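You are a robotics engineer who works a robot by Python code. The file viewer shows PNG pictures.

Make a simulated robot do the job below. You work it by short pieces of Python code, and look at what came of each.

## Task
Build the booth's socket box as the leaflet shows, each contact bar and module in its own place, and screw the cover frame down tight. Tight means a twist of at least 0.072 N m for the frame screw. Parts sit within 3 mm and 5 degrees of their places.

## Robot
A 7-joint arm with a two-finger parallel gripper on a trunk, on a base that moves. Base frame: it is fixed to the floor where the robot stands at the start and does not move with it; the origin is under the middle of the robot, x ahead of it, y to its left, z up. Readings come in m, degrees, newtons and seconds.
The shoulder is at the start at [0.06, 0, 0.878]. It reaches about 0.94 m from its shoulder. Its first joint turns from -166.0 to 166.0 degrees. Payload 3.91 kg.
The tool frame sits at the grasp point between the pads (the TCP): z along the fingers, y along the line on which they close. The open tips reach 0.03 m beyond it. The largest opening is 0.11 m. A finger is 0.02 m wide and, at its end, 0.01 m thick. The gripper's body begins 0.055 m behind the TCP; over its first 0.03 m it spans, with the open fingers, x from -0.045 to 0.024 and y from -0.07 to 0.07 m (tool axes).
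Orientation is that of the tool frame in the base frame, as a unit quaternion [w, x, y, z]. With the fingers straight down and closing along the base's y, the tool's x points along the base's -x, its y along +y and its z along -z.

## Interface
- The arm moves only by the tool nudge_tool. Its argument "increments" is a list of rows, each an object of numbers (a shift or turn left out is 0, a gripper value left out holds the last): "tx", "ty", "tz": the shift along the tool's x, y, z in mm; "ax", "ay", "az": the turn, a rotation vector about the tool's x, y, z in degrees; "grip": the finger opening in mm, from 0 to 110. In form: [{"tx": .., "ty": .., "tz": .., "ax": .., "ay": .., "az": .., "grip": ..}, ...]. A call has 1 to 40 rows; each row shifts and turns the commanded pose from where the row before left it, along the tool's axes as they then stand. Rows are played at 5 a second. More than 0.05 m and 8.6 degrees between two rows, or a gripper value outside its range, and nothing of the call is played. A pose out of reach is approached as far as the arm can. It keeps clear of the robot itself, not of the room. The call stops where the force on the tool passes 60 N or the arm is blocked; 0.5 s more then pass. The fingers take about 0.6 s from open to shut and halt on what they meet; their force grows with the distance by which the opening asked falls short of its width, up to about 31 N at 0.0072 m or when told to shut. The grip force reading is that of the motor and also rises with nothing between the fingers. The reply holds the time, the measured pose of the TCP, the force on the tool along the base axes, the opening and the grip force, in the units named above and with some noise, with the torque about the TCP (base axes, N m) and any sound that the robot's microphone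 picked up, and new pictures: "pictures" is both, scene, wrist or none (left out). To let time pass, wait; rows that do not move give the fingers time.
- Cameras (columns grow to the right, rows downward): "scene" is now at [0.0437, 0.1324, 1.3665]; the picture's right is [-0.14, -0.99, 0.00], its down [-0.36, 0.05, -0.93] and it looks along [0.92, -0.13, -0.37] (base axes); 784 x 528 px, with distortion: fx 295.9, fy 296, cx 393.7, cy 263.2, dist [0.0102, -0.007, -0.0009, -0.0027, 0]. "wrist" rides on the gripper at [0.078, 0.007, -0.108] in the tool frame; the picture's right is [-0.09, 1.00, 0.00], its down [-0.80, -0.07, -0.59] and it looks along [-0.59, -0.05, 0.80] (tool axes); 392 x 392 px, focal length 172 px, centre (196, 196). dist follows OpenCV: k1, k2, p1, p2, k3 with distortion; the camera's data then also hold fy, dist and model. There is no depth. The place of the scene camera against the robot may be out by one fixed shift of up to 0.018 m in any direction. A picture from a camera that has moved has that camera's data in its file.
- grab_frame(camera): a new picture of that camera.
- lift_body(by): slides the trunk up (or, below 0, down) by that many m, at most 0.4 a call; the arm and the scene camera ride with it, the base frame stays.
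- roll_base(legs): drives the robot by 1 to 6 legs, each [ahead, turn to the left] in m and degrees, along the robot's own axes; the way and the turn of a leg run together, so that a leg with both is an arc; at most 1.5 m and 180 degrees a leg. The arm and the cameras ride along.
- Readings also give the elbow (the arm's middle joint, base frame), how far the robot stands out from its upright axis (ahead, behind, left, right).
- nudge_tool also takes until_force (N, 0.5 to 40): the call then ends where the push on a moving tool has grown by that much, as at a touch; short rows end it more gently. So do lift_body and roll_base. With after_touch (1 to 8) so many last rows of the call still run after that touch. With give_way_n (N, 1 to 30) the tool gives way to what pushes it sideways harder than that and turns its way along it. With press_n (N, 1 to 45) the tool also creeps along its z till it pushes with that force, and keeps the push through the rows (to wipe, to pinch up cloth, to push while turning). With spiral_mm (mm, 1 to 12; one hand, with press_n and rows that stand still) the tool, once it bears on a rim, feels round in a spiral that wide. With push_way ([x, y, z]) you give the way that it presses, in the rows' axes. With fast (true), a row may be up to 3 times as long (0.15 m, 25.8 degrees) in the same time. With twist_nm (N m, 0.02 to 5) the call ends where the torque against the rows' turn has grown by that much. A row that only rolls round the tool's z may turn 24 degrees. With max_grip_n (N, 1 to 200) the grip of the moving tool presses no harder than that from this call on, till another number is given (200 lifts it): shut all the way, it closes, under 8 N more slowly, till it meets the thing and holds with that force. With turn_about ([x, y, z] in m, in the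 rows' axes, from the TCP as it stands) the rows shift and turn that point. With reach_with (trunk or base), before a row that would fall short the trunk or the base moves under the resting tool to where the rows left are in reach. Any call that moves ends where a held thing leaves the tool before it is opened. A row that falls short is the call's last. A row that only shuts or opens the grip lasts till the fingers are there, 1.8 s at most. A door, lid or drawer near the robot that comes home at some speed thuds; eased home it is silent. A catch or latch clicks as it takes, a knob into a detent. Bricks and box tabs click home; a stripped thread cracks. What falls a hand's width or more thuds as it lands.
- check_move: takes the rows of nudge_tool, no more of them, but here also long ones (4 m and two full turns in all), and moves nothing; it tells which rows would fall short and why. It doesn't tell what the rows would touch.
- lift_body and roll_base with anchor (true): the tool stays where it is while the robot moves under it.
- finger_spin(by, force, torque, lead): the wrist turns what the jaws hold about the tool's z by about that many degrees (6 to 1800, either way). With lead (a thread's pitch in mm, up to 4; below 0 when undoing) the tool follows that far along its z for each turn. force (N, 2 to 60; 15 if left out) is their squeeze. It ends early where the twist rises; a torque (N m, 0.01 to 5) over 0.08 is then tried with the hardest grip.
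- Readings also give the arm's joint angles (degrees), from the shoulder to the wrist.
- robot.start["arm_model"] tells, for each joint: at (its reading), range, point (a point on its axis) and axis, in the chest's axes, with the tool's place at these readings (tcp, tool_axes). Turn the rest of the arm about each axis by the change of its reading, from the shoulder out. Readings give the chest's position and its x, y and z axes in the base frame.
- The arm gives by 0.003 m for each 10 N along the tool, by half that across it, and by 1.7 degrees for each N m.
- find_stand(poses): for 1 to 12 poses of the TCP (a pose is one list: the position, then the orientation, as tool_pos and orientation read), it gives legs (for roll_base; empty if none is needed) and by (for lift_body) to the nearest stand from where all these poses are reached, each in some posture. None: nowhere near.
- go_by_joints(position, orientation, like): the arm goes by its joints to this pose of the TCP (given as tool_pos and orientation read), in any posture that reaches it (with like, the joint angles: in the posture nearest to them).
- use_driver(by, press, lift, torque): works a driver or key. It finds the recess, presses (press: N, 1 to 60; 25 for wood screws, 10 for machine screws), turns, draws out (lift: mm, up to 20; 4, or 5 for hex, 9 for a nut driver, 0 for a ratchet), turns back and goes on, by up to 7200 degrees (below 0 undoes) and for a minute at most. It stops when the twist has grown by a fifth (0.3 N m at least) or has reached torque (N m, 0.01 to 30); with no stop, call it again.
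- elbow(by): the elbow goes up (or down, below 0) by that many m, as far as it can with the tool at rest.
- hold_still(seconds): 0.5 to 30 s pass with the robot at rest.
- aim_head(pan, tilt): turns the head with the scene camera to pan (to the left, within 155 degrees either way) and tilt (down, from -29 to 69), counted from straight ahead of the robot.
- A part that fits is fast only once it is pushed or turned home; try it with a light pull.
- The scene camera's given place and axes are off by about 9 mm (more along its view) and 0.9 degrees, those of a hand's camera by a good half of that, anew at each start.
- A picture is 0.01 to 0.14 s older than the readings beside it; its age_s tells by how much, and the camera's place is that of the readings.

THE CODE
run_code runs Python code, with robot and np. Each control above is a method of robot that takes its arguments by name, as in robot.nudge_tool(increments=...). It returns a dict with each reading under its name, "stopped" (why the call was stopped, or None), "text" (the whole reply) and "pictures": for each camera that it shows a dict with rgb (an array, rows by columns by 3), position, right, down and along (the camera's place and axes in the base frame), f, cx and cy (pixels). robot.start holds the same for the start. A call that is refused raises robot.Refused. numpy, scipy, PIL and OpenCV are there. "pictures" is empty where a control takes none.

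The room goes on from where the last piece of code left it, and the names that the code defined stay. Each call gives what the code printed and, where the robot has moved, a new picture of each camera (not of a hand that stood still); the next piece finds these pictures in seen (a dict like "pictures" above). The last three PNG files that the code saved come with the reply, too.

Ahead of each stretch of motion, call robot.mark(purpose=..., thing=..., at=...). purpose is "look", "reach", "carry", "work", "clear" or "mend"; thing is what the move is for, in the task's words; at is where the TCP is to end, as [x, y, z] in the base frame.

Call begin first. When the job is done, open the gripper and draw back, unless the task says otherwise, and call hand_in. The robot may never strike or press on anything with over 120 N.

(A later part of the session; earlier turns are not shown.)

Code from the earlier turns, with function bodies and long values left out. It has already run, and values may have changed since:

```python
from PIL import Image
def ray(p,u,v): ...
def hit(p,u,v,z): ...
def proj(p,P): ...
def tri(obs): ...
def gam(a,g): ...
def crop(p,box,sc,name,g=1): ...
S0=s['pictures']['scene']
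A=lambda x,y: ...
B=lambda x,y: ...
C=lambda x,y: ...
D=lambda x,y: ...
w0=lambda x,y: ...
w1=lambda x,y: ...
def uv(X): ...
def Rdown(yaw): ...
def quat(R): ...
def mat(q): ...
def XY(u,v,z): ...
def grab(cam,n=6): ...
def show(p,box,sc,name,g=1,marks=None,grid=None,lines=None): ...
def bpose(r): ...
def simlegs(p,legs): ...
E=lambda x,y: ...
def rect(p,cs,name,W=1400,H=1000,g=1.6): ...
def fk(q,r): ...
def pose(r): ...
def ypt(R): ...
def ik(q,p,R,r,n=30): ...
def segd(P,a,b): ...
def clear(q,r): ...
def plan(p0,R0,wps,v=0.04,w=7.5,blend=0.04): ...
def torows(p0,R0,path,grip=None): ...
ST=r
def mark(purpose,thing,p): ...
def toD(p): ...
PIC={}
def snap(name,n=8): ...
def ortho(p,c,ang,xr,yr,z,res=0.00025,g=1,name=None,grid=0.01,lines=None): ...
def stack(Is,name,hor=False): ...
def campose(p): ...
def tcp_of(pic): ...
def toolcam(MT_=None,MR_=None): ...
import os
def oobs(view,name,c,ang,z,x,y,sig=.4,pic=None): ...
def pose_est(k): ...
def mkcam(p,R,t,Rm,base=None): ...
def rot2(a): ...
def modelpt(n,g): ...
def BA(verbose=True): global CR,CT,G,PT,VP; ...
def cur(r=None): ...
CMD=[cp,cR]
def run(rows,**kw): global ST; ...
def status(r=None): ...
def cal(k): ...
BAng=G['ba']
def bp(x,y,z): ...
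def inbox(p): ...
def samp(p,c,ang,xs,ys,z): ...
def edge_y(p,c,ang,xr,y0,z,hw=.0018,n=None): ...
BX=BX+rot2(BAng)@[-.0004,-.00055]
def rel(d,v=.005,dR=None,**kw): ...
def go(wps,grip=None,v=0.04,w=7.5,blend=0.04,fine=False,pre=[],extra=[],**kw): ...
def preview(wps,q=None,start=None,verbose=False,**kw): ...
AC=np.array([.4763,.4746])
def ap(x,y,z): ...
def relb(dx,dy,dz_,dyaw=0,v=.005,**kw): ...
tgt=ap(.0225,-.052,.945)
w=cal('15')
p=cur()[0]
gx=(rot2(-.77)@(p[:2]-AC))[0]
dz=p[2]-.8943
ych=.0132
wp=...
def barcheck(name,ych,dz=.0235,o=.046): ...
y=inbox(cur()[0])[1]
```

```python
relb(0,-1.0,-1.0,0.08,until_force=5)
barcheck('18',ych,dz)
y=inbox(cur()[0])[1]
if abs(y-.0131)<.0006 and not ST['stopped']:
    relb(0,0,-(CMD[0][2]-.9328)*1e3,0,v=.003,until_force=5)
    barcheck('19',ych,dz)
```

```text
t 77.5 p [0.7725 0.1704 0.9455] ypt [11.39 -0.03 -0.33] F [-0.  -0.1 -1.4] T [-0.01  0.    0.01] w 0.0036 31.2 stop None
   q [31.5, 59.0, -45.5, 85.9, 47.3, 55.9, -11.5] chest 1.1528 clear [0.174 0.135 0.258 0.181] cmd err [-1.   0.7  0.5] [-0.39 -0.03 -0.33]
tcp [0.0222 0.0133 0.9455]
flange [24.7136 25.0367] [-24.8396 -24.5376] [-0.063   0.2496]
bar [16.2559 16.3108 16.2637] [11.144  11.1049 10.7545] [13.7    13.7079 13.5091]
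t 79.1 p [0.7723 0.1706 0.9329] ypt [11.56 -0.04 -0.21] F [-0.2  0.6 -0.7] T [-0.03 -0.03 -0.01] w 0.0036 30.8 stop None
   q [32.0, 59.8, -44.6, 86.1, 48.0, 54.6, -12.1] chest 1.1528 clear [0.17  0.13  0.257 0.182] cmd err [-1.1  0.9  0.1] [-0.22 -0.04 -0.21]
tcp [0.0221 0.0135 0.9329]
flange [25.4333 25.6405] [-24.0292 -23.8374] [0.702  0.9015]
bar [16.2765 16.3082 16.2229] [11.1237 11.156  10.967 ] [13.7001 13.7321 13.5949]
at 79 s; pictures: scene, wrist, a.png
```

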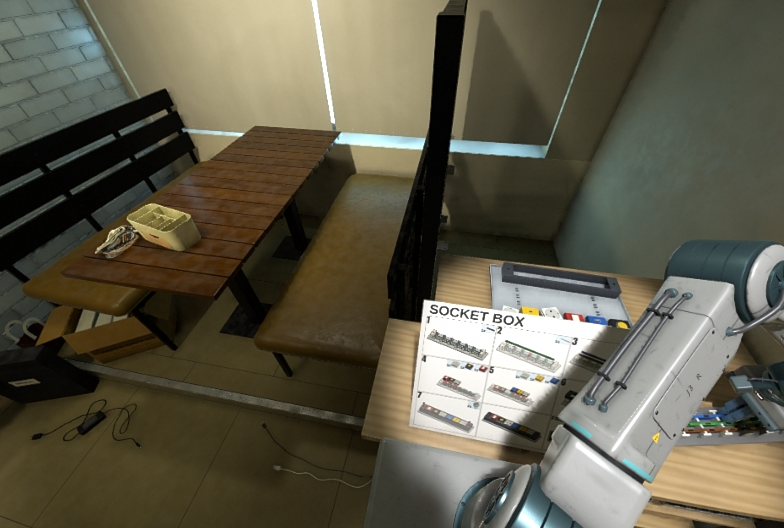

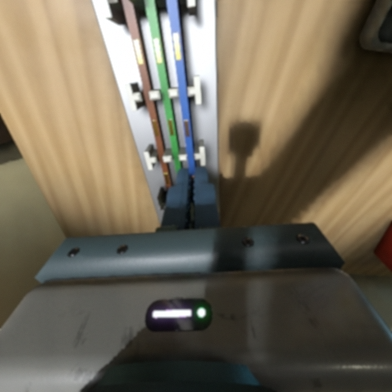

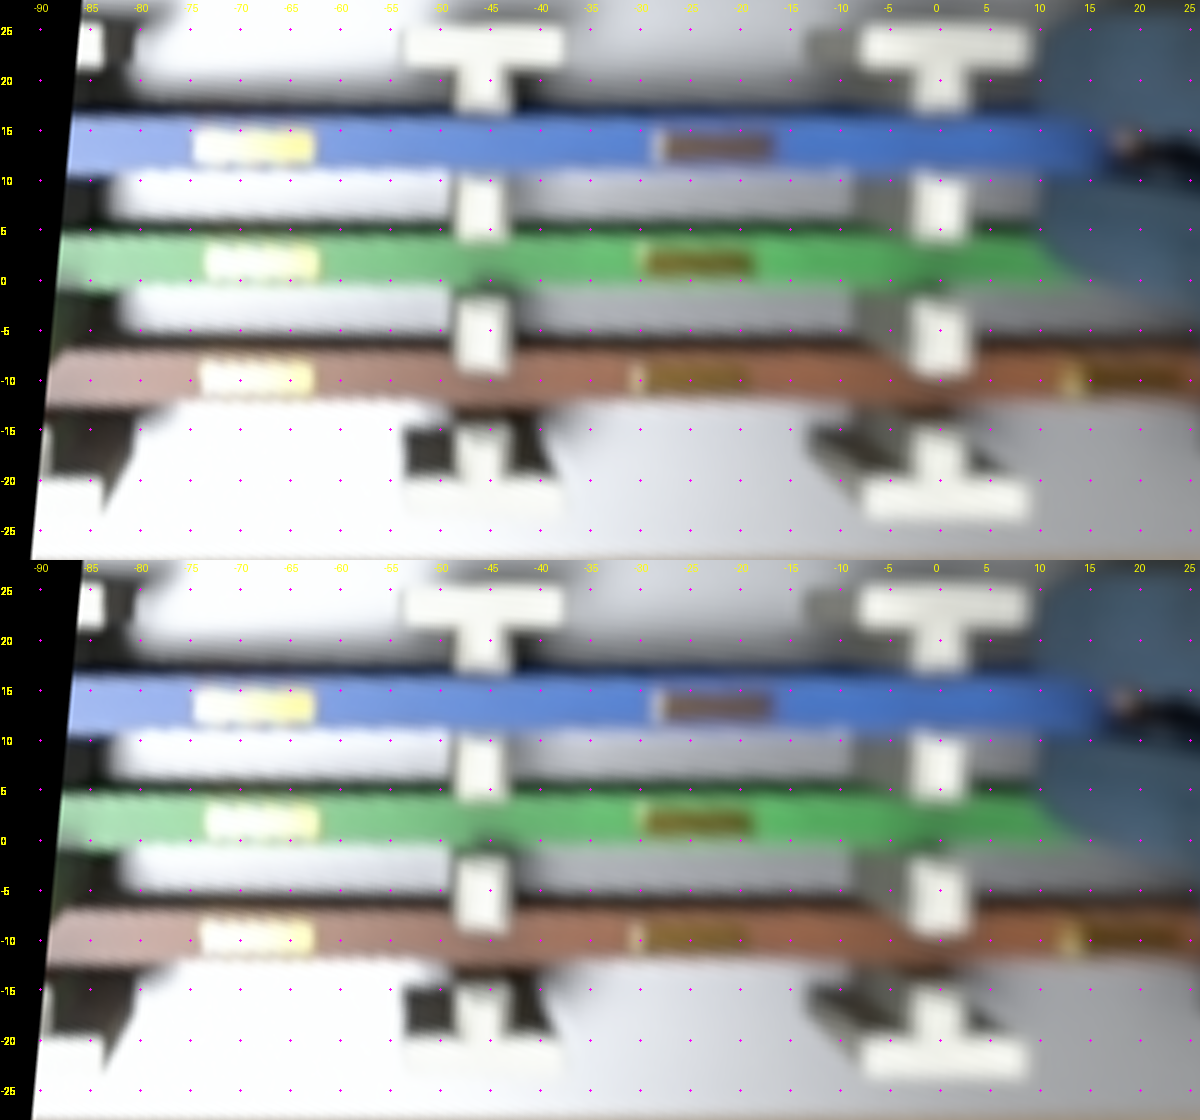

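```python
mark('clear','blue contact bar',bp(gx,ych,.99))
run([{'grip':12},{}])
snap('20');w=cal('20')
ortho(w,BX,BAng,(-.1,.06),(-.028,.028),.9,res=.0001,g=.8,grid=.005,name='a.png');
stack([ortho(cal(k),(.5,.37),0,(-.2,.17),(-.04,.045),.907,res=.00025,g=.9)[0] for k in ['2','3','10','15']],'b.png')
show(PIC['5'],(0,0,130,240),6,'t.png',.6);I1=Image.open('t.png').copy()
show(PIC['1'],(300,120,392,200),8,'t.png',.6);I2=Image.open('t.png').copy()
crop(S0,(350,285,400,330),14,'t.png');I3=Image.open('t.png').copy()
stack([I2,I3],'t.png');stack([I1,Image.open('t.png')],'c.png',hor=True);os.remove('t.png')
```

```text
t 79.8 p [0.7727 0.169  0.9326] ypt [11.56 -0.03 -0.22] F [ 0.1 -0.3  0.9] T [-0.04  0.02  0.  ] w 0.0121 0.0 stop None
   q [32.0, 59.9, -44.6, 86.0, 48.0, 54.6, -12.1] chest 1.1528 clear [0.17  0.13  0.258 0.182] cmd err [-0.7 -0.6 -0.2] [-0.22 -0.03 -0.22]
    {'mean force': [0.46, 0.62, 0.19]}
at 80 s; pictures: scene, wrist, a.png, b.png, c.png
```

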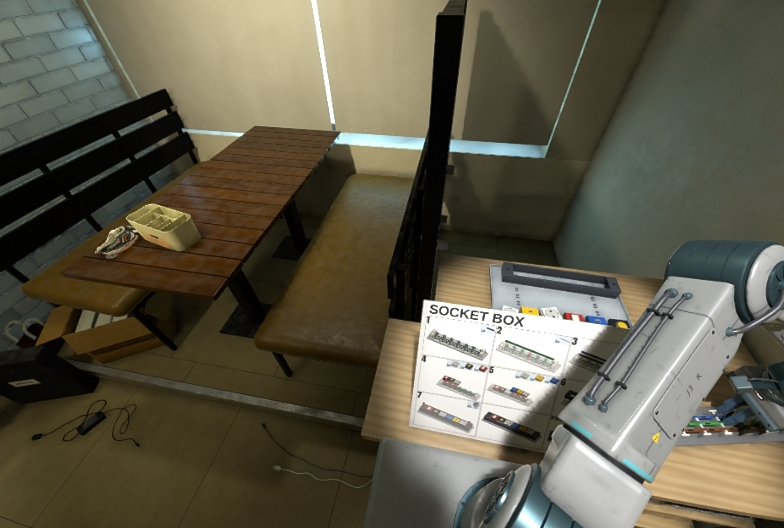

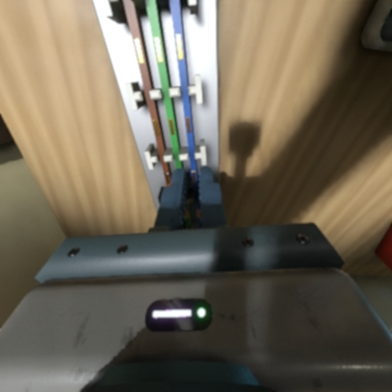

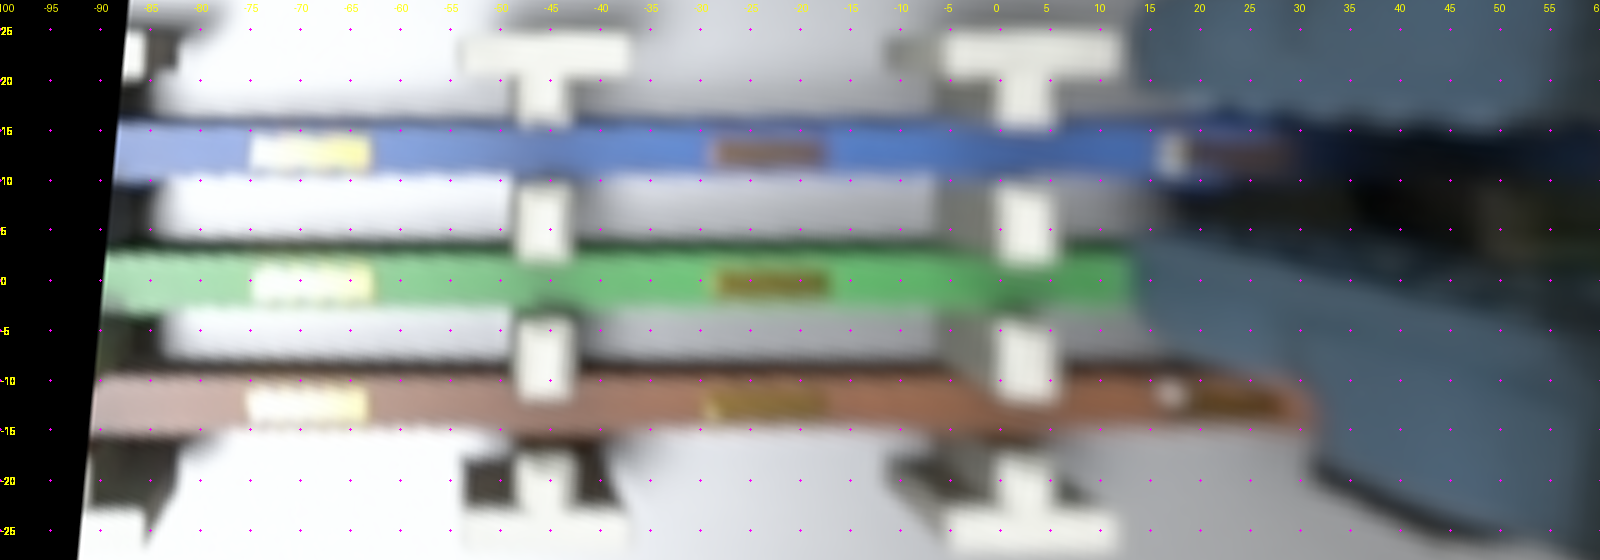

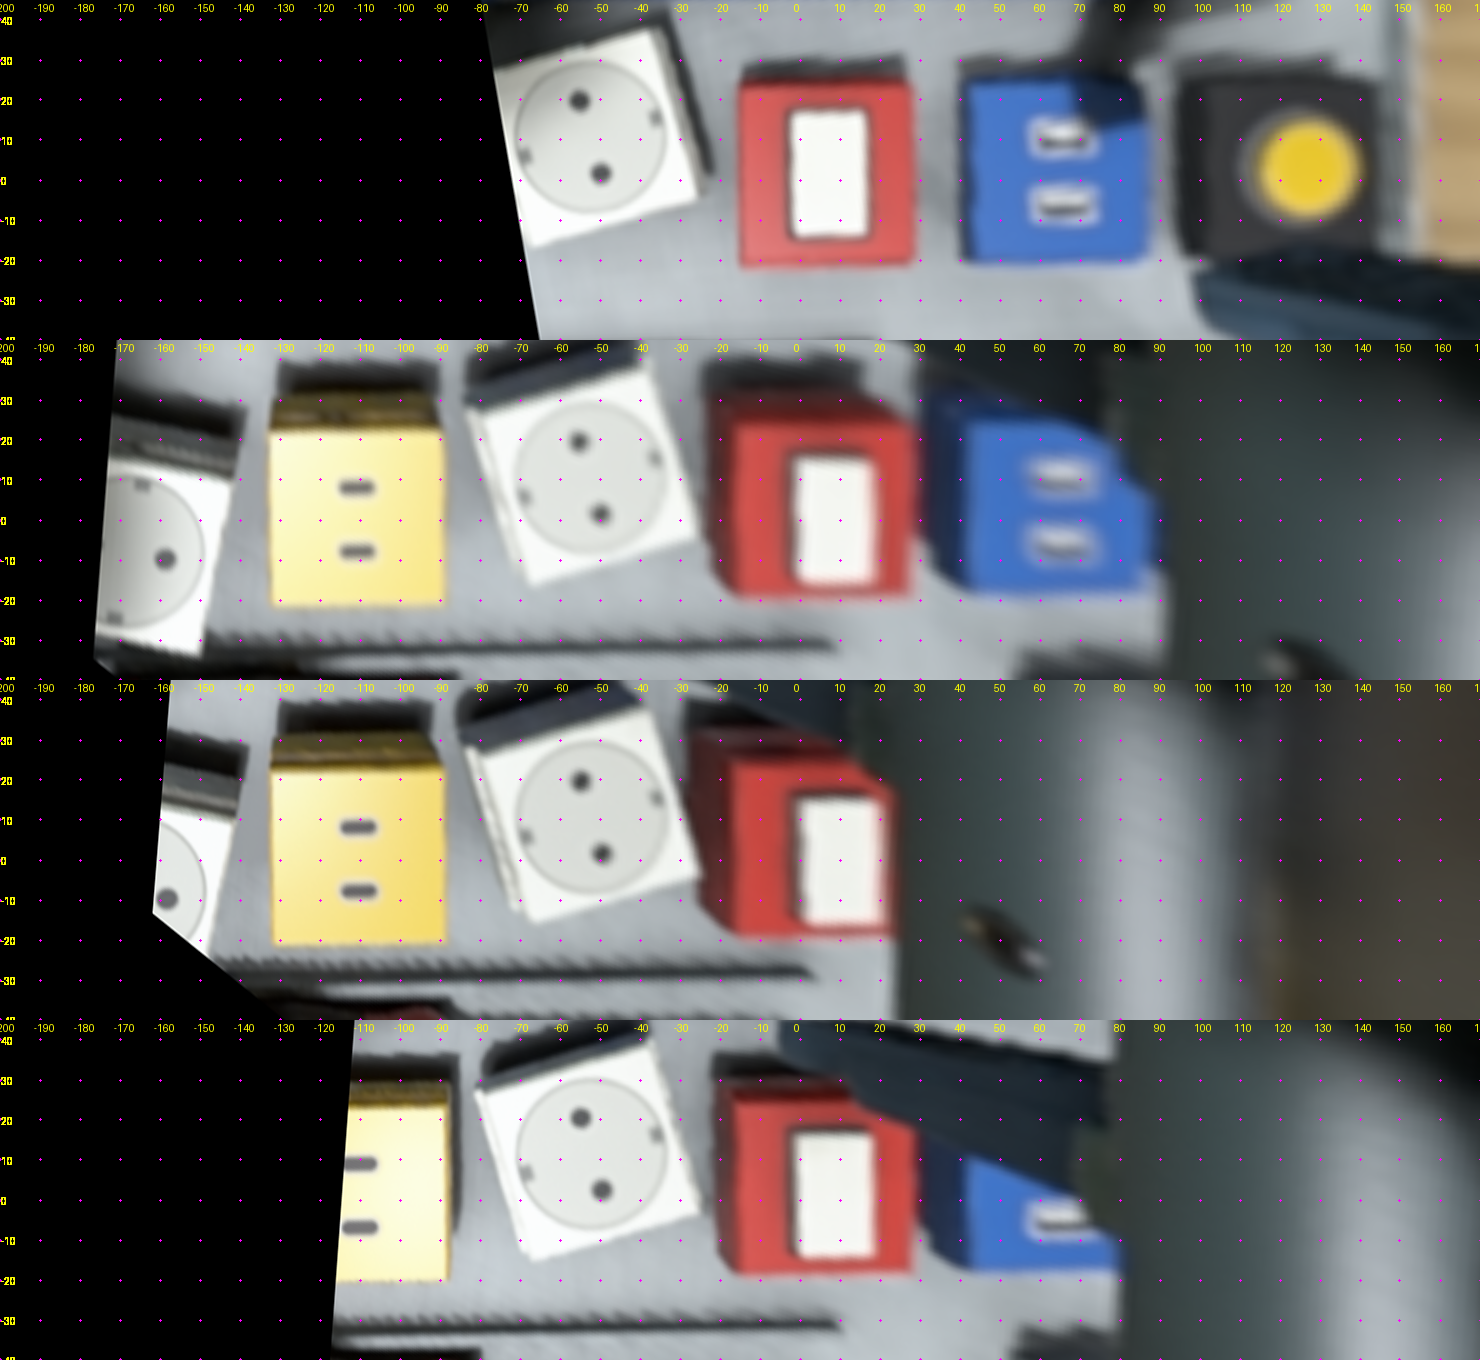

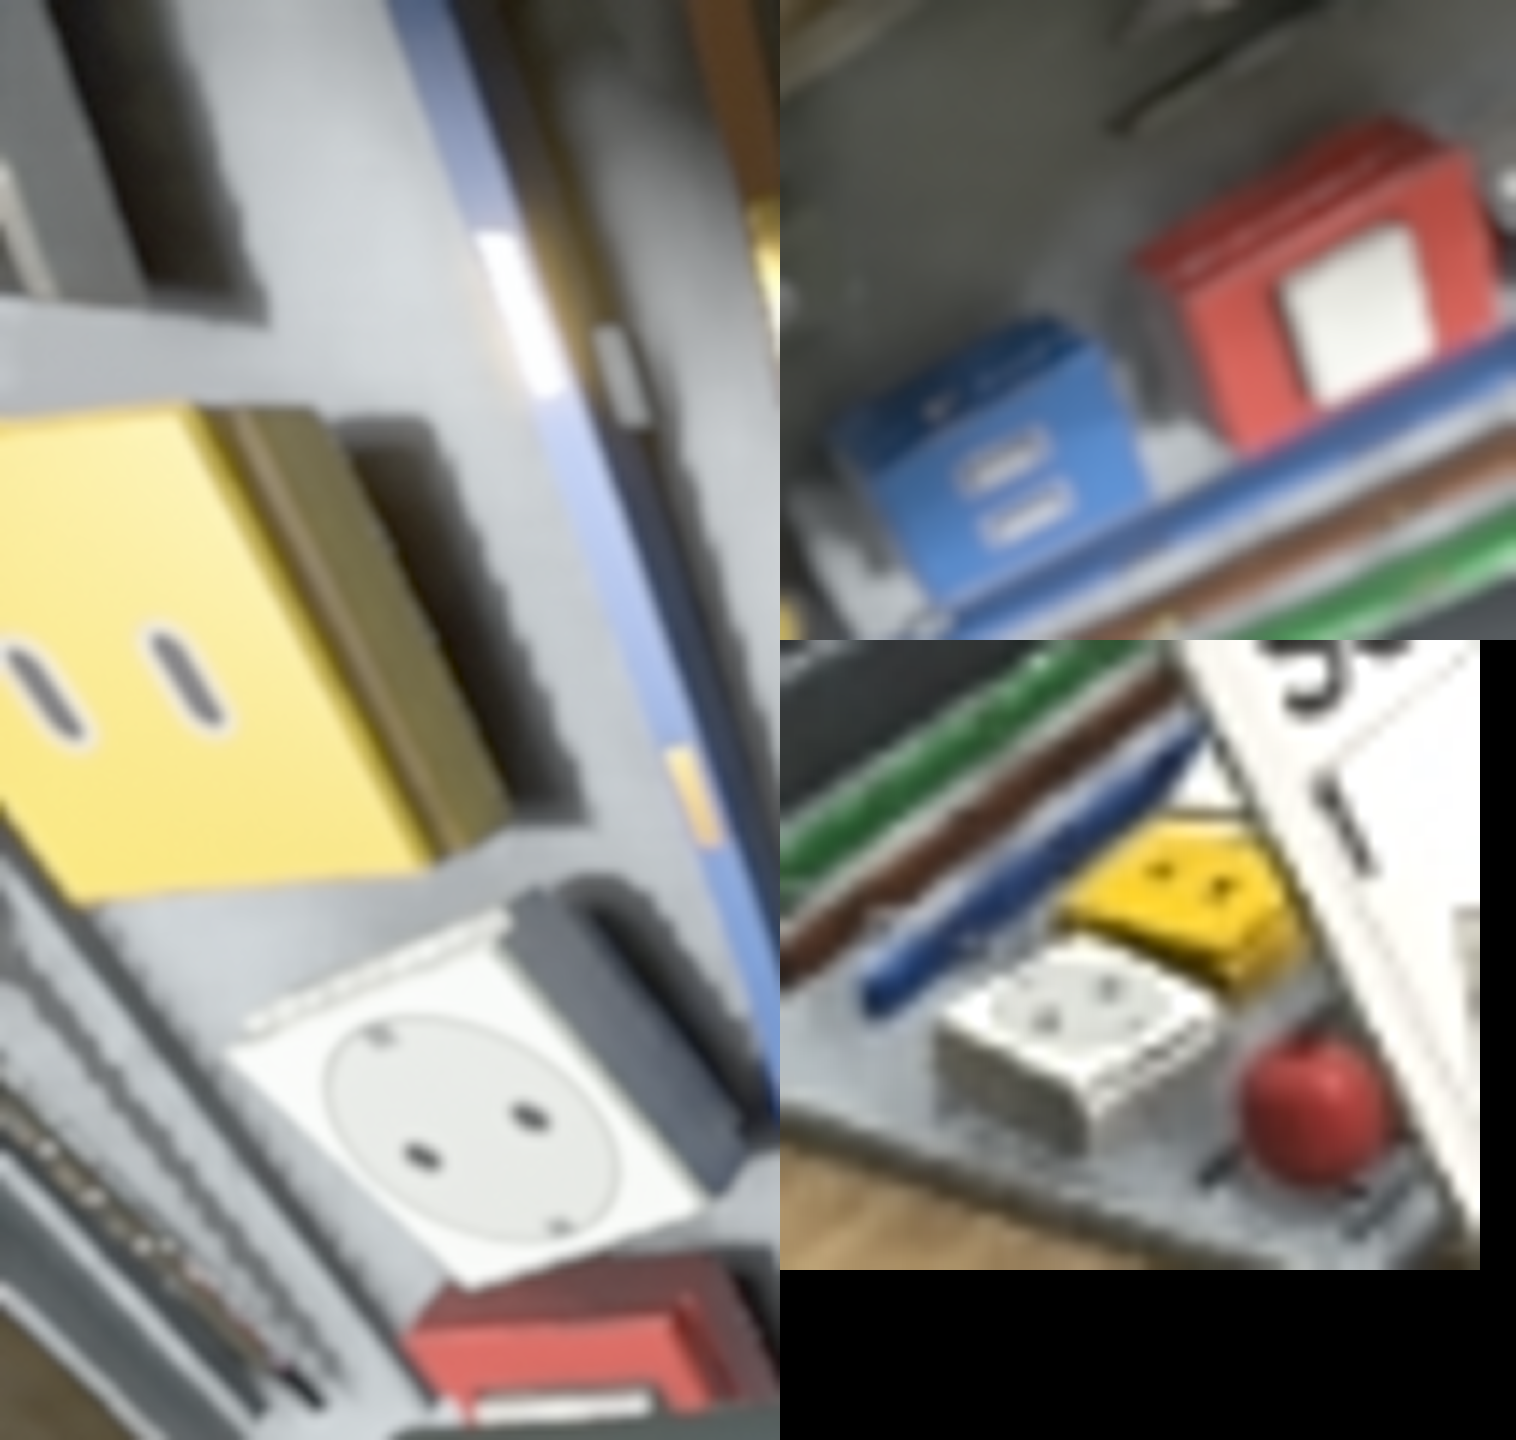

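```python
MOD=dict(red=(.5067,.3722,.77),blue=(.5655,.3728,.77),black=(.6243,.3736,.77),yellow=(.3893,.3703,.77),whiteA=(.4475,.381,105.8),whiteB=(.332,.362,-11.))
ZG=.9238
def pick_path(n):
    u,v,a=MOD[n];p=CMD[0];y=ypt(CMD[1])[0]
    wp=[([p[0],p[1],.985],Rdown(y))]
    if u<.6: wp.append(([max(.66,min(p[0],.68)),.32,.995],Rdown((a+y)/2 if abs(a-y)<30 else y+(a-y)*.35)))
    wp+=[([u,v,.975],Rdown(a)),([u-.0005,v-.0003,ZG],Rdown(a))]
    return wp
def place_path(i,gx,p,a,z=.956):
    x=(i-2.5)*.046+gx
    wp=[([p[0],p[1],.975],Rdown(a))]
    if p[0]<.6: wp.append(([.665,.33,.99],Rdown((a+BAng)/2 if abs(a-BAng)<30 else BAng+(a-BAng)*.35)))
    elif i<2: wp.append(([.675,.27,.99],Rdown((a+BAng)/2)))
    wp+=[(bp(x+.0005,.0003,.99),Rdown(BAng+.15)),(bp(x+.0005,.0003,z),Rdown(BAng+.15))]
    return wp
wp=pick_path('red');q=preview(wp)
preview(place_path(0,0,wp[-1][0],.77,.94),q=q,start=(np.array(wp[-1][0]),wp[-1][1]))
mark('reach','red switch module',wp[-1][0])
go(wp,grip=(4,62),blend=.03,v=.035)
snap('21');w=cal('21')
def modview(k,n,name='a.png'):
    u,v,a=MOD[n];return ortho(cal(k),(u,v),a,(-.05,.04),(-.04,.04),.907,res=.0001,g=.7,grid=.005,name=name)[0]
modview('21','red');
```

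```text
14 rows; min clear [0.154 0.133 0.177 0.15 ] q [ -5.  59. -46.  93.  52.  52.  28.] elbow [0.267 0.207 1.327] margin [132.  59.  97.  54. 112.  53. 143.]
14 rows; min clear [0.161 0.105 0.126 0.048] q [ 20.  46. -44. 116.  51.  40. -19.] elbow [0.396 0.133 1.397] margin [144.  61.  97.  31. 113.  54. 143.]
t 83.4 p [0.5058 0.3722 0.9231] ypt [ 0.88  0.02 -0.05] F [0.  0.3 0.5] T [-0.03  0.   -0.02] w 0.0626 0.0 stop None
   q [-5.2, 59.4, -46.9, 93.1, 52.7, 52.0, 27.5] chest 1.1535 clear [0.152 0.133 0.188 0.225] cmd err [-0.4  0.3 -0.7] [ 0.11  0.02 -0.05]
at 83 s; pictures: scene, wrist, a.png
```

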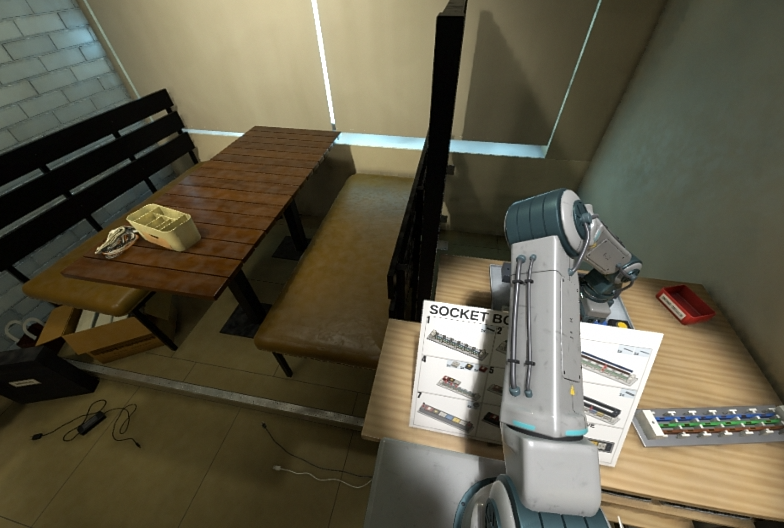

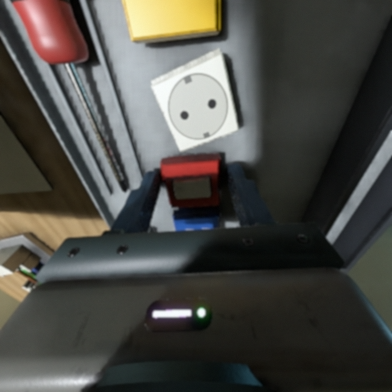

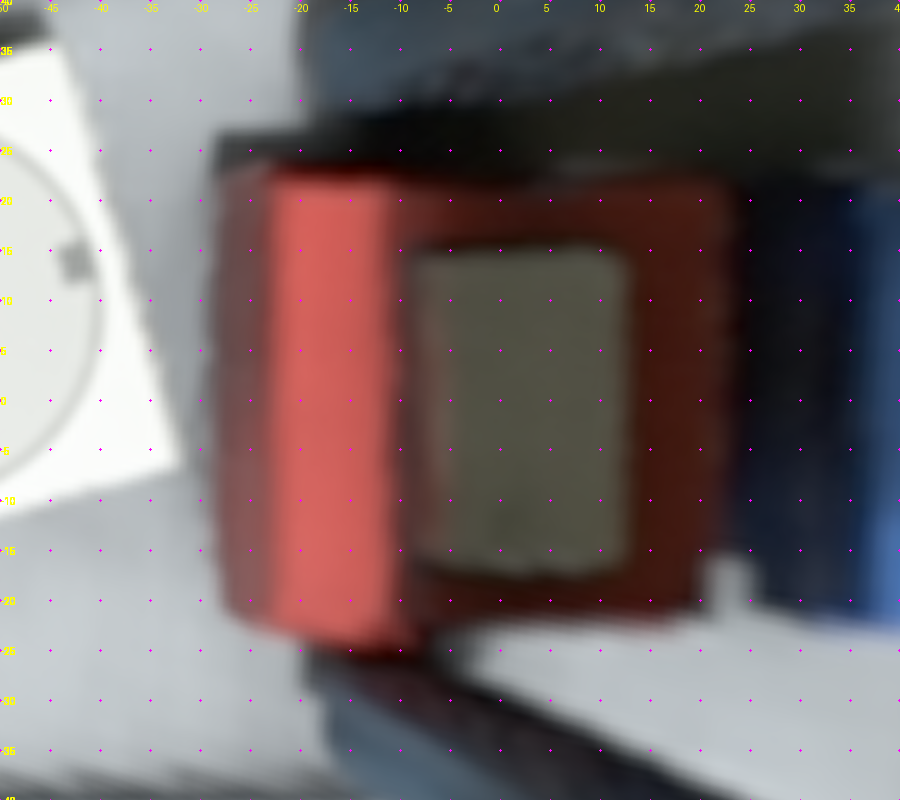

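```python
def grip_module(n):
    run([{'grip':0}]);assert .04<ST['gripper_width']<.052
    p,R=cur();u,v,a=MOD[n];g=rot2(-a)@(p[:2]-[u,v]);print('grip offset',g*1e3,'dz',p[2]-.907)
    return p,g[0],p[2]-.907
p,gx,dz=grip_module('red')
wp=place_path(0,gx,p,.77,.96)
mark('carry','red switch module',bp(-.115,0,.94))
go(wp,v=.03,blend=.03)
def baycheck(k,i):
    snap(k);w=cal(k);p=cur()[0];x=(i-2.5)*.046;print('tcp-bay',(inbox(p)-[x+gx,0,0])*1e3)
    c=bp(x,0,0)
    stack([ortho(w,c,BAng,(-.1,.03),(-.032,.032),z,res=.0001,g=.8,grid=.005)[0] for z in (.907,p[2]-dz)],'a.png')
baycheck('22',0)
```

```text
t 84.4 p [0.5061 0.3719 0.9233] ypt [ 0.83 -0.03 -0.04] F [0.3 0.2 0.4] T [-0.01  0.01 -0.02] w 0.048 30.8 stop None
   q [-5.2, 59.3, -46.9, 93.1, 52.7, 52.1, 27.5] chest 1.1535 clear [0.153 0.133 0.188 0.224] cmd err [-0.1  0.  -0.5] [ 0.06 -0.03 -0.04]
    {'mean force': [0.09, -0.15, 0.21]}
grip offset [-0.6188 -0.2442] dz 0.016342007657141555
t 88.3 p [0.6392 0.1299 0.96  ] ypt [11.58 -0.05 -0.13] F [-0.3 -0.5 -0.5] T [-0.03 -0.04  0.04] w 0.048 31.4 stop None
   q [18.5, 44.1, -46.9, 115.9, 49.1, 42.2, -17.5] chest 1.1534 clear [0.229 0.114 0.124 0.049] cmd err [-1.5  0.  -0. ] [-0.22 -0.05 -0.13]
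tcp-bay [ -0.9289   0.6215 959.9742]
at 88 s; pictures: scene, wrist, a.png
```

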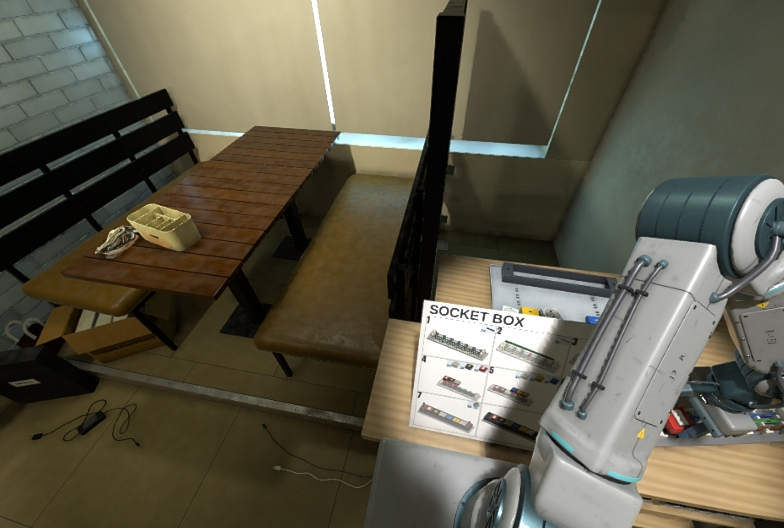

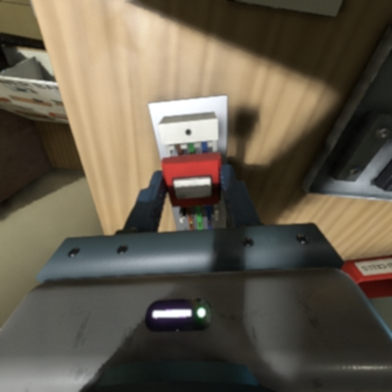

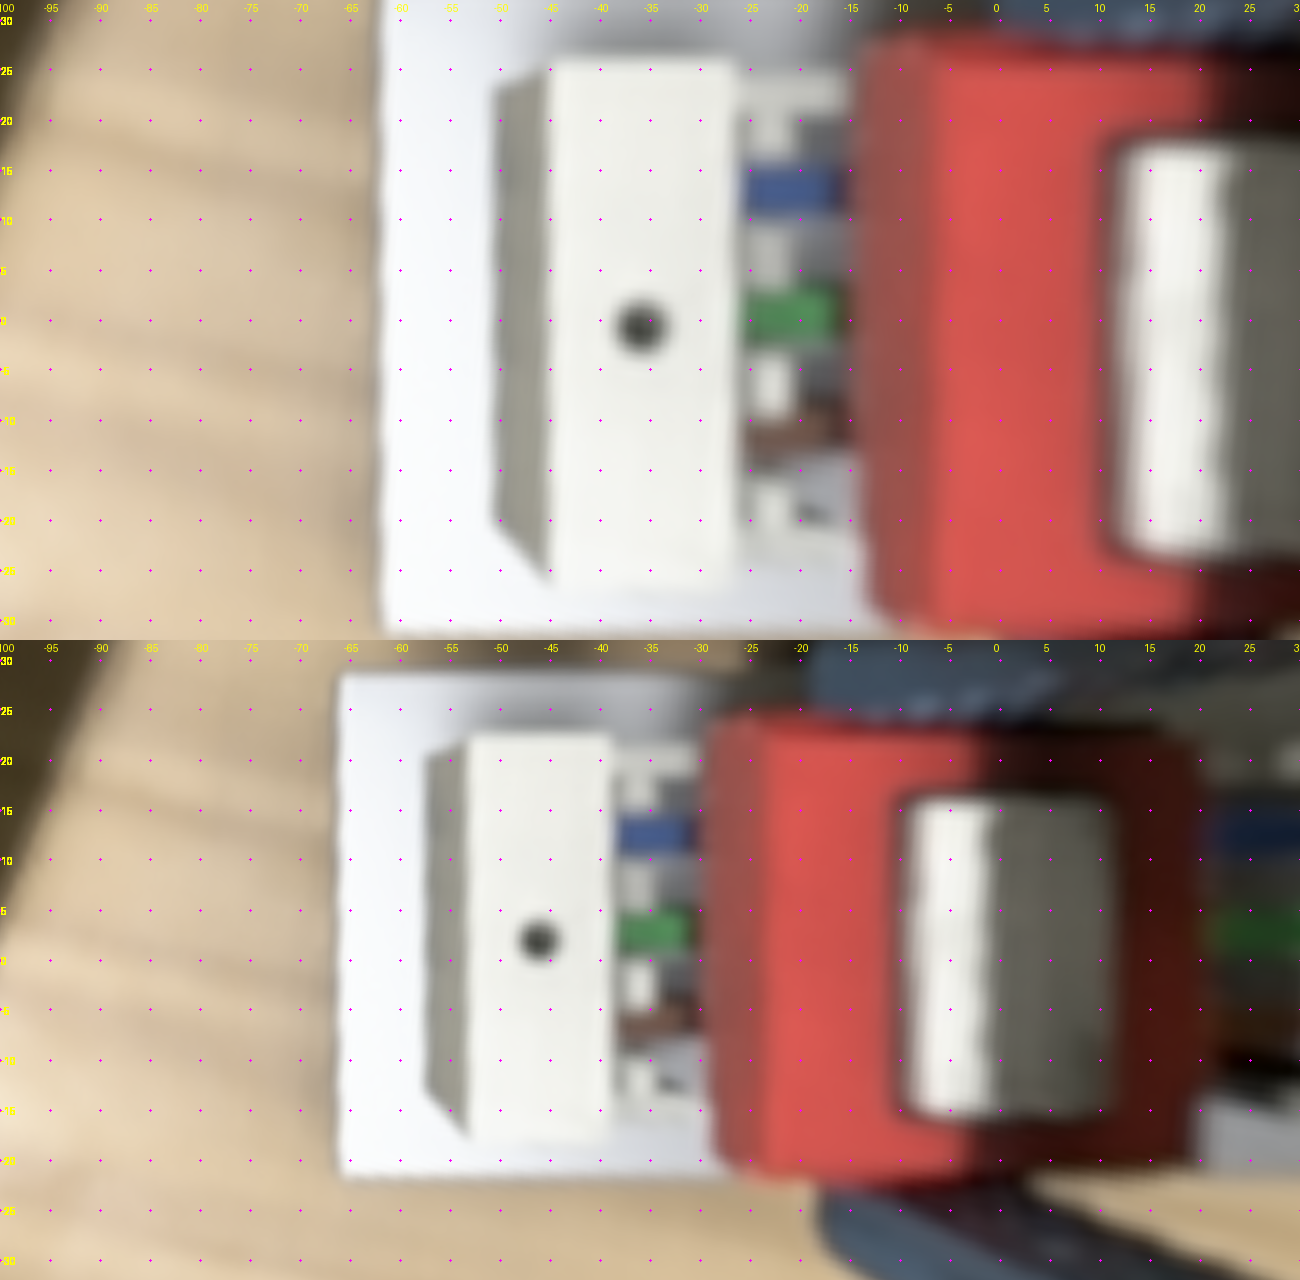

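```python
def seat(i,z1=.951,tol=.55):
    x=(i-2.5)*.046
    e=(inbox(cur()[0])-[x+gx,0,0])*1e3
    relb(-e[0]+.15,-e[1],(z1-CMD[0][2])*1e3,until_force=5)
    e=(inbox(cur()[0])-[x+gx,0,0])*1e3;print('err',e)
    if ST['stopped']:return
    if np.abs(e[:2]).max()>tol:
        relb(-e[0]*.85,-e[1]*.85,-1.,until_force=5)
        e=(inbox(cur()[0])-[x+gx,0,0])*1e3;print('err',e)
    relb(0,0,(.936-CMD[0][2])*1e3,v=.0025,until_force=6)
    print('err',(inbox(cur()[0])-[x+gx,0,0])*1e3)
seat(0)
baycheck('23',0)
```

```text
t 89.5 p [0.6407 0.1294 0.9513] ypt [11.67 -0.03 -0.14] F [-0.6 -1.2 -1. ] T [0.02 0.01 0.01] w 0.048 31.3 stop None
   q [19.5, 45.0, -45.8, 115.7, 50.0, 41.3, -18.4] chest 1.1534 clear [0.226 0.111 0.126 0.049] cmd err [-1.1 -0.2  0.3] [-0.13 -0.03 -0.14]
err [  0.4459  -0.2468 951.2851]
t 91.6 p [0.64   0.1299 0.9405] ypt [11.7  -0.07 -0.14] F [-0.2  0.5  0.9] T [0.05 0.   0.  ] w 0.048 30.7 stop stopped in row 8: the force on the tool changed by as much as was asked; the commanded pose now lies on the row's line, as far along as the tool got
   q [19.7, 46.5, -45.3, 115.7, 52.1, 40.7, -19.9] chest 1.153 clear [0.22  0.103 0.125 0.047] cmd err [-1.8  0.4  4.5] [-0.1  -0.07 -0.14]
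    {'stopped in row 8': "the force on the tool changed by as much as was asked; the commanded pose now lies on the row's line, as far along as the tool got"}
err [ -0.1255   0.3955 940.4887]
tcp-bay [ -0.1255   0.3955 940.4887]
at 92 s; pictures: scene, wrist, a.png
```

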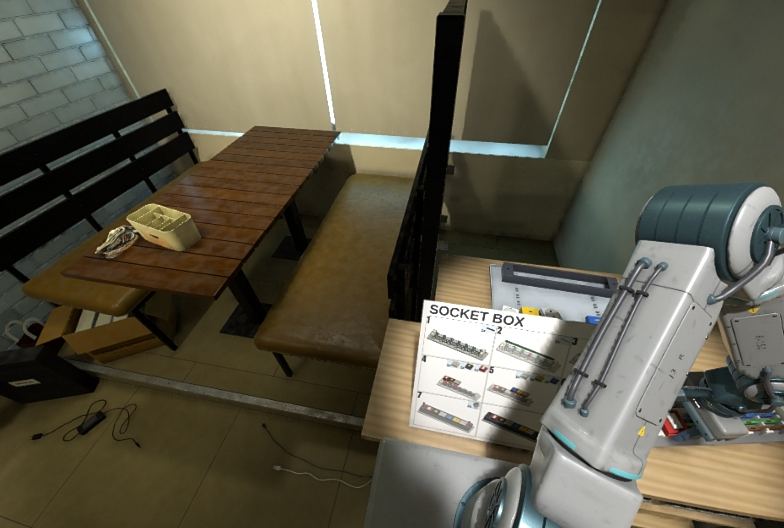

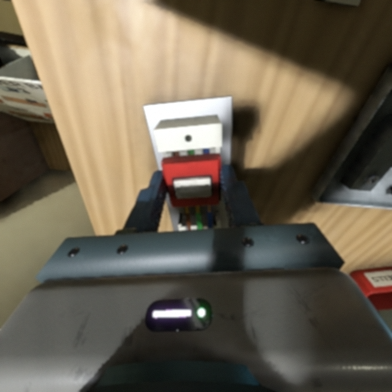

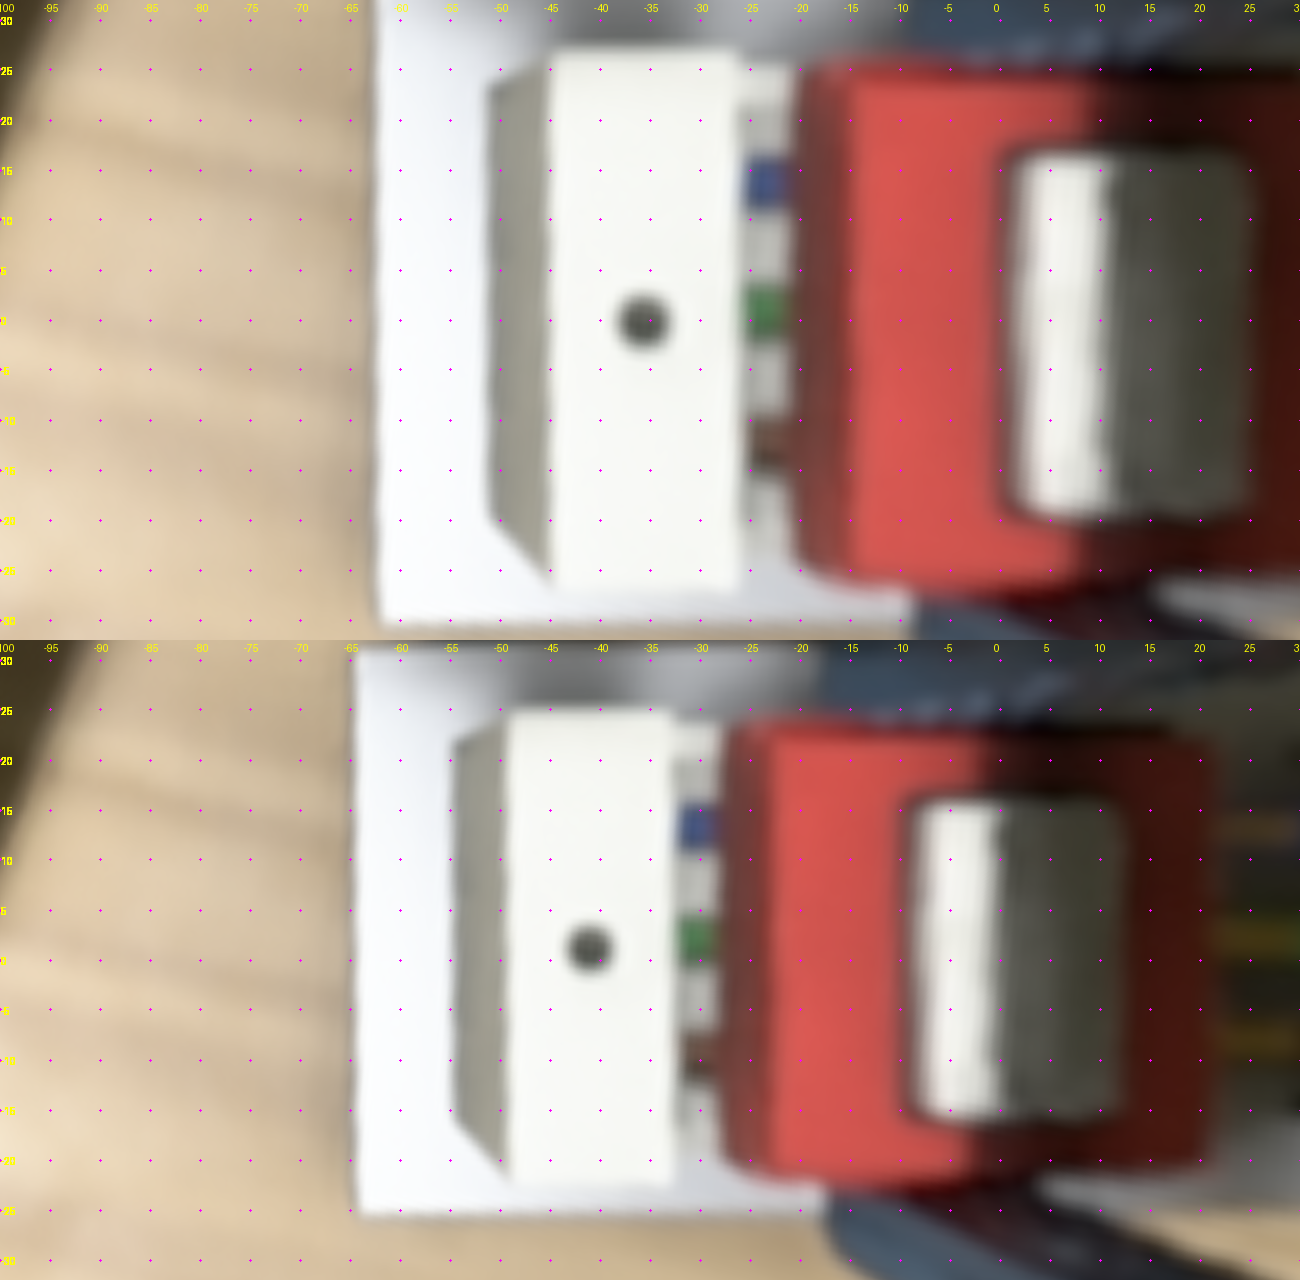

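```python
mark('work','red switch module',bp(-.115,0,.94))
run([{'tz':3.5}]*3+[{},{}])
run([{'tz':-4}]*3+[{'tz':-1.5},{},{},{}])
```

```text
t 92.6 p [0.6401 0.1293 0.9404] ypt [11.67  0.03 -0.12] F [-2.6  1.2 26.9] T [-0.12  0.1   0.04] w 0.048 30.7 stop None
   q [19.9, 46.7, -45.2, 115.5, 52.1, 40.7, -19.8] chest 1.1532 clear [0.221 0.104 0.125 0.048] cmd err [-1.7 -0.3 10.9] [-0.13  0.03 -0.12]
    {'mean force': [-1.75, 2.02, 26.45]}
t 94.1 p [0.641  0.1302 0.9433] ypt [11.58 -0.06 -0.13] F [-1.3 -0.3 -0.3] T [-0.01  0.04  0.03] w 0.048 30.4 stop None
   q [19.6, 46.0, -45.5, 115.7, 51.5, 41.0, -19.4] chest 1.1519 clear [0.221 0.105 0.125 0.048] cmd err [-0.9  0.7  0.2] [-0.22 -0.06 -0.13]
    {'mean force': [-0.36, 0.29, -0.45]}
at 94 s; pictures: scene, wrist
```

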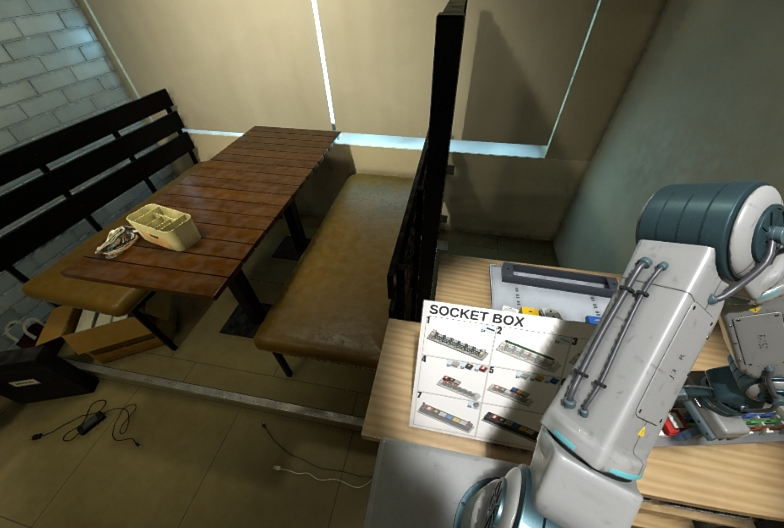

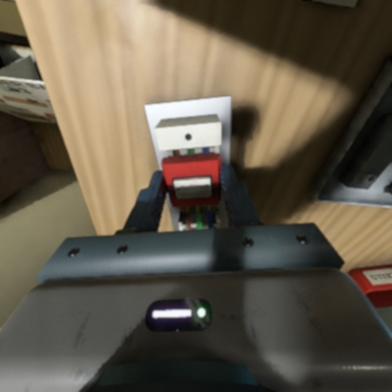

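```python
stack([ortho(cal(k),(.49,.525),0,(-.19,.19),(-.05,.045),.918,res=.00025,g=.45)[0] for k in ['0','2','3','10','21']],'a.png')
X,e=tri([(cal('22'),188.5,131.7),(cal('1'),225.1,42.8)]);print(inbox(X),e)
for k,x,y,z in [('22',-35.8,-.7,.907),('23',-35.6,-.2,.907)]:
    u,v=proj(cal(k),bp(-.115+x/1e3,y/1e3,z))[0];X,e=tri([(cal(k),u,v),(cal('1'),225.1,42.8)]);print(inbox(X),e)
```

```text
[-0.1539  0.0006  0.918 ] [array([-0., -0.]), array([0., 0.])]
[-0.1539  0.0003  0.9184] [array([0.3, 0. ]), array([-0.1, -0.2])]
[-0.154   0.0006  0.9177] [array([-0., -0.]), array([0., 0.])]
at 94 s; pictures: a.png
```

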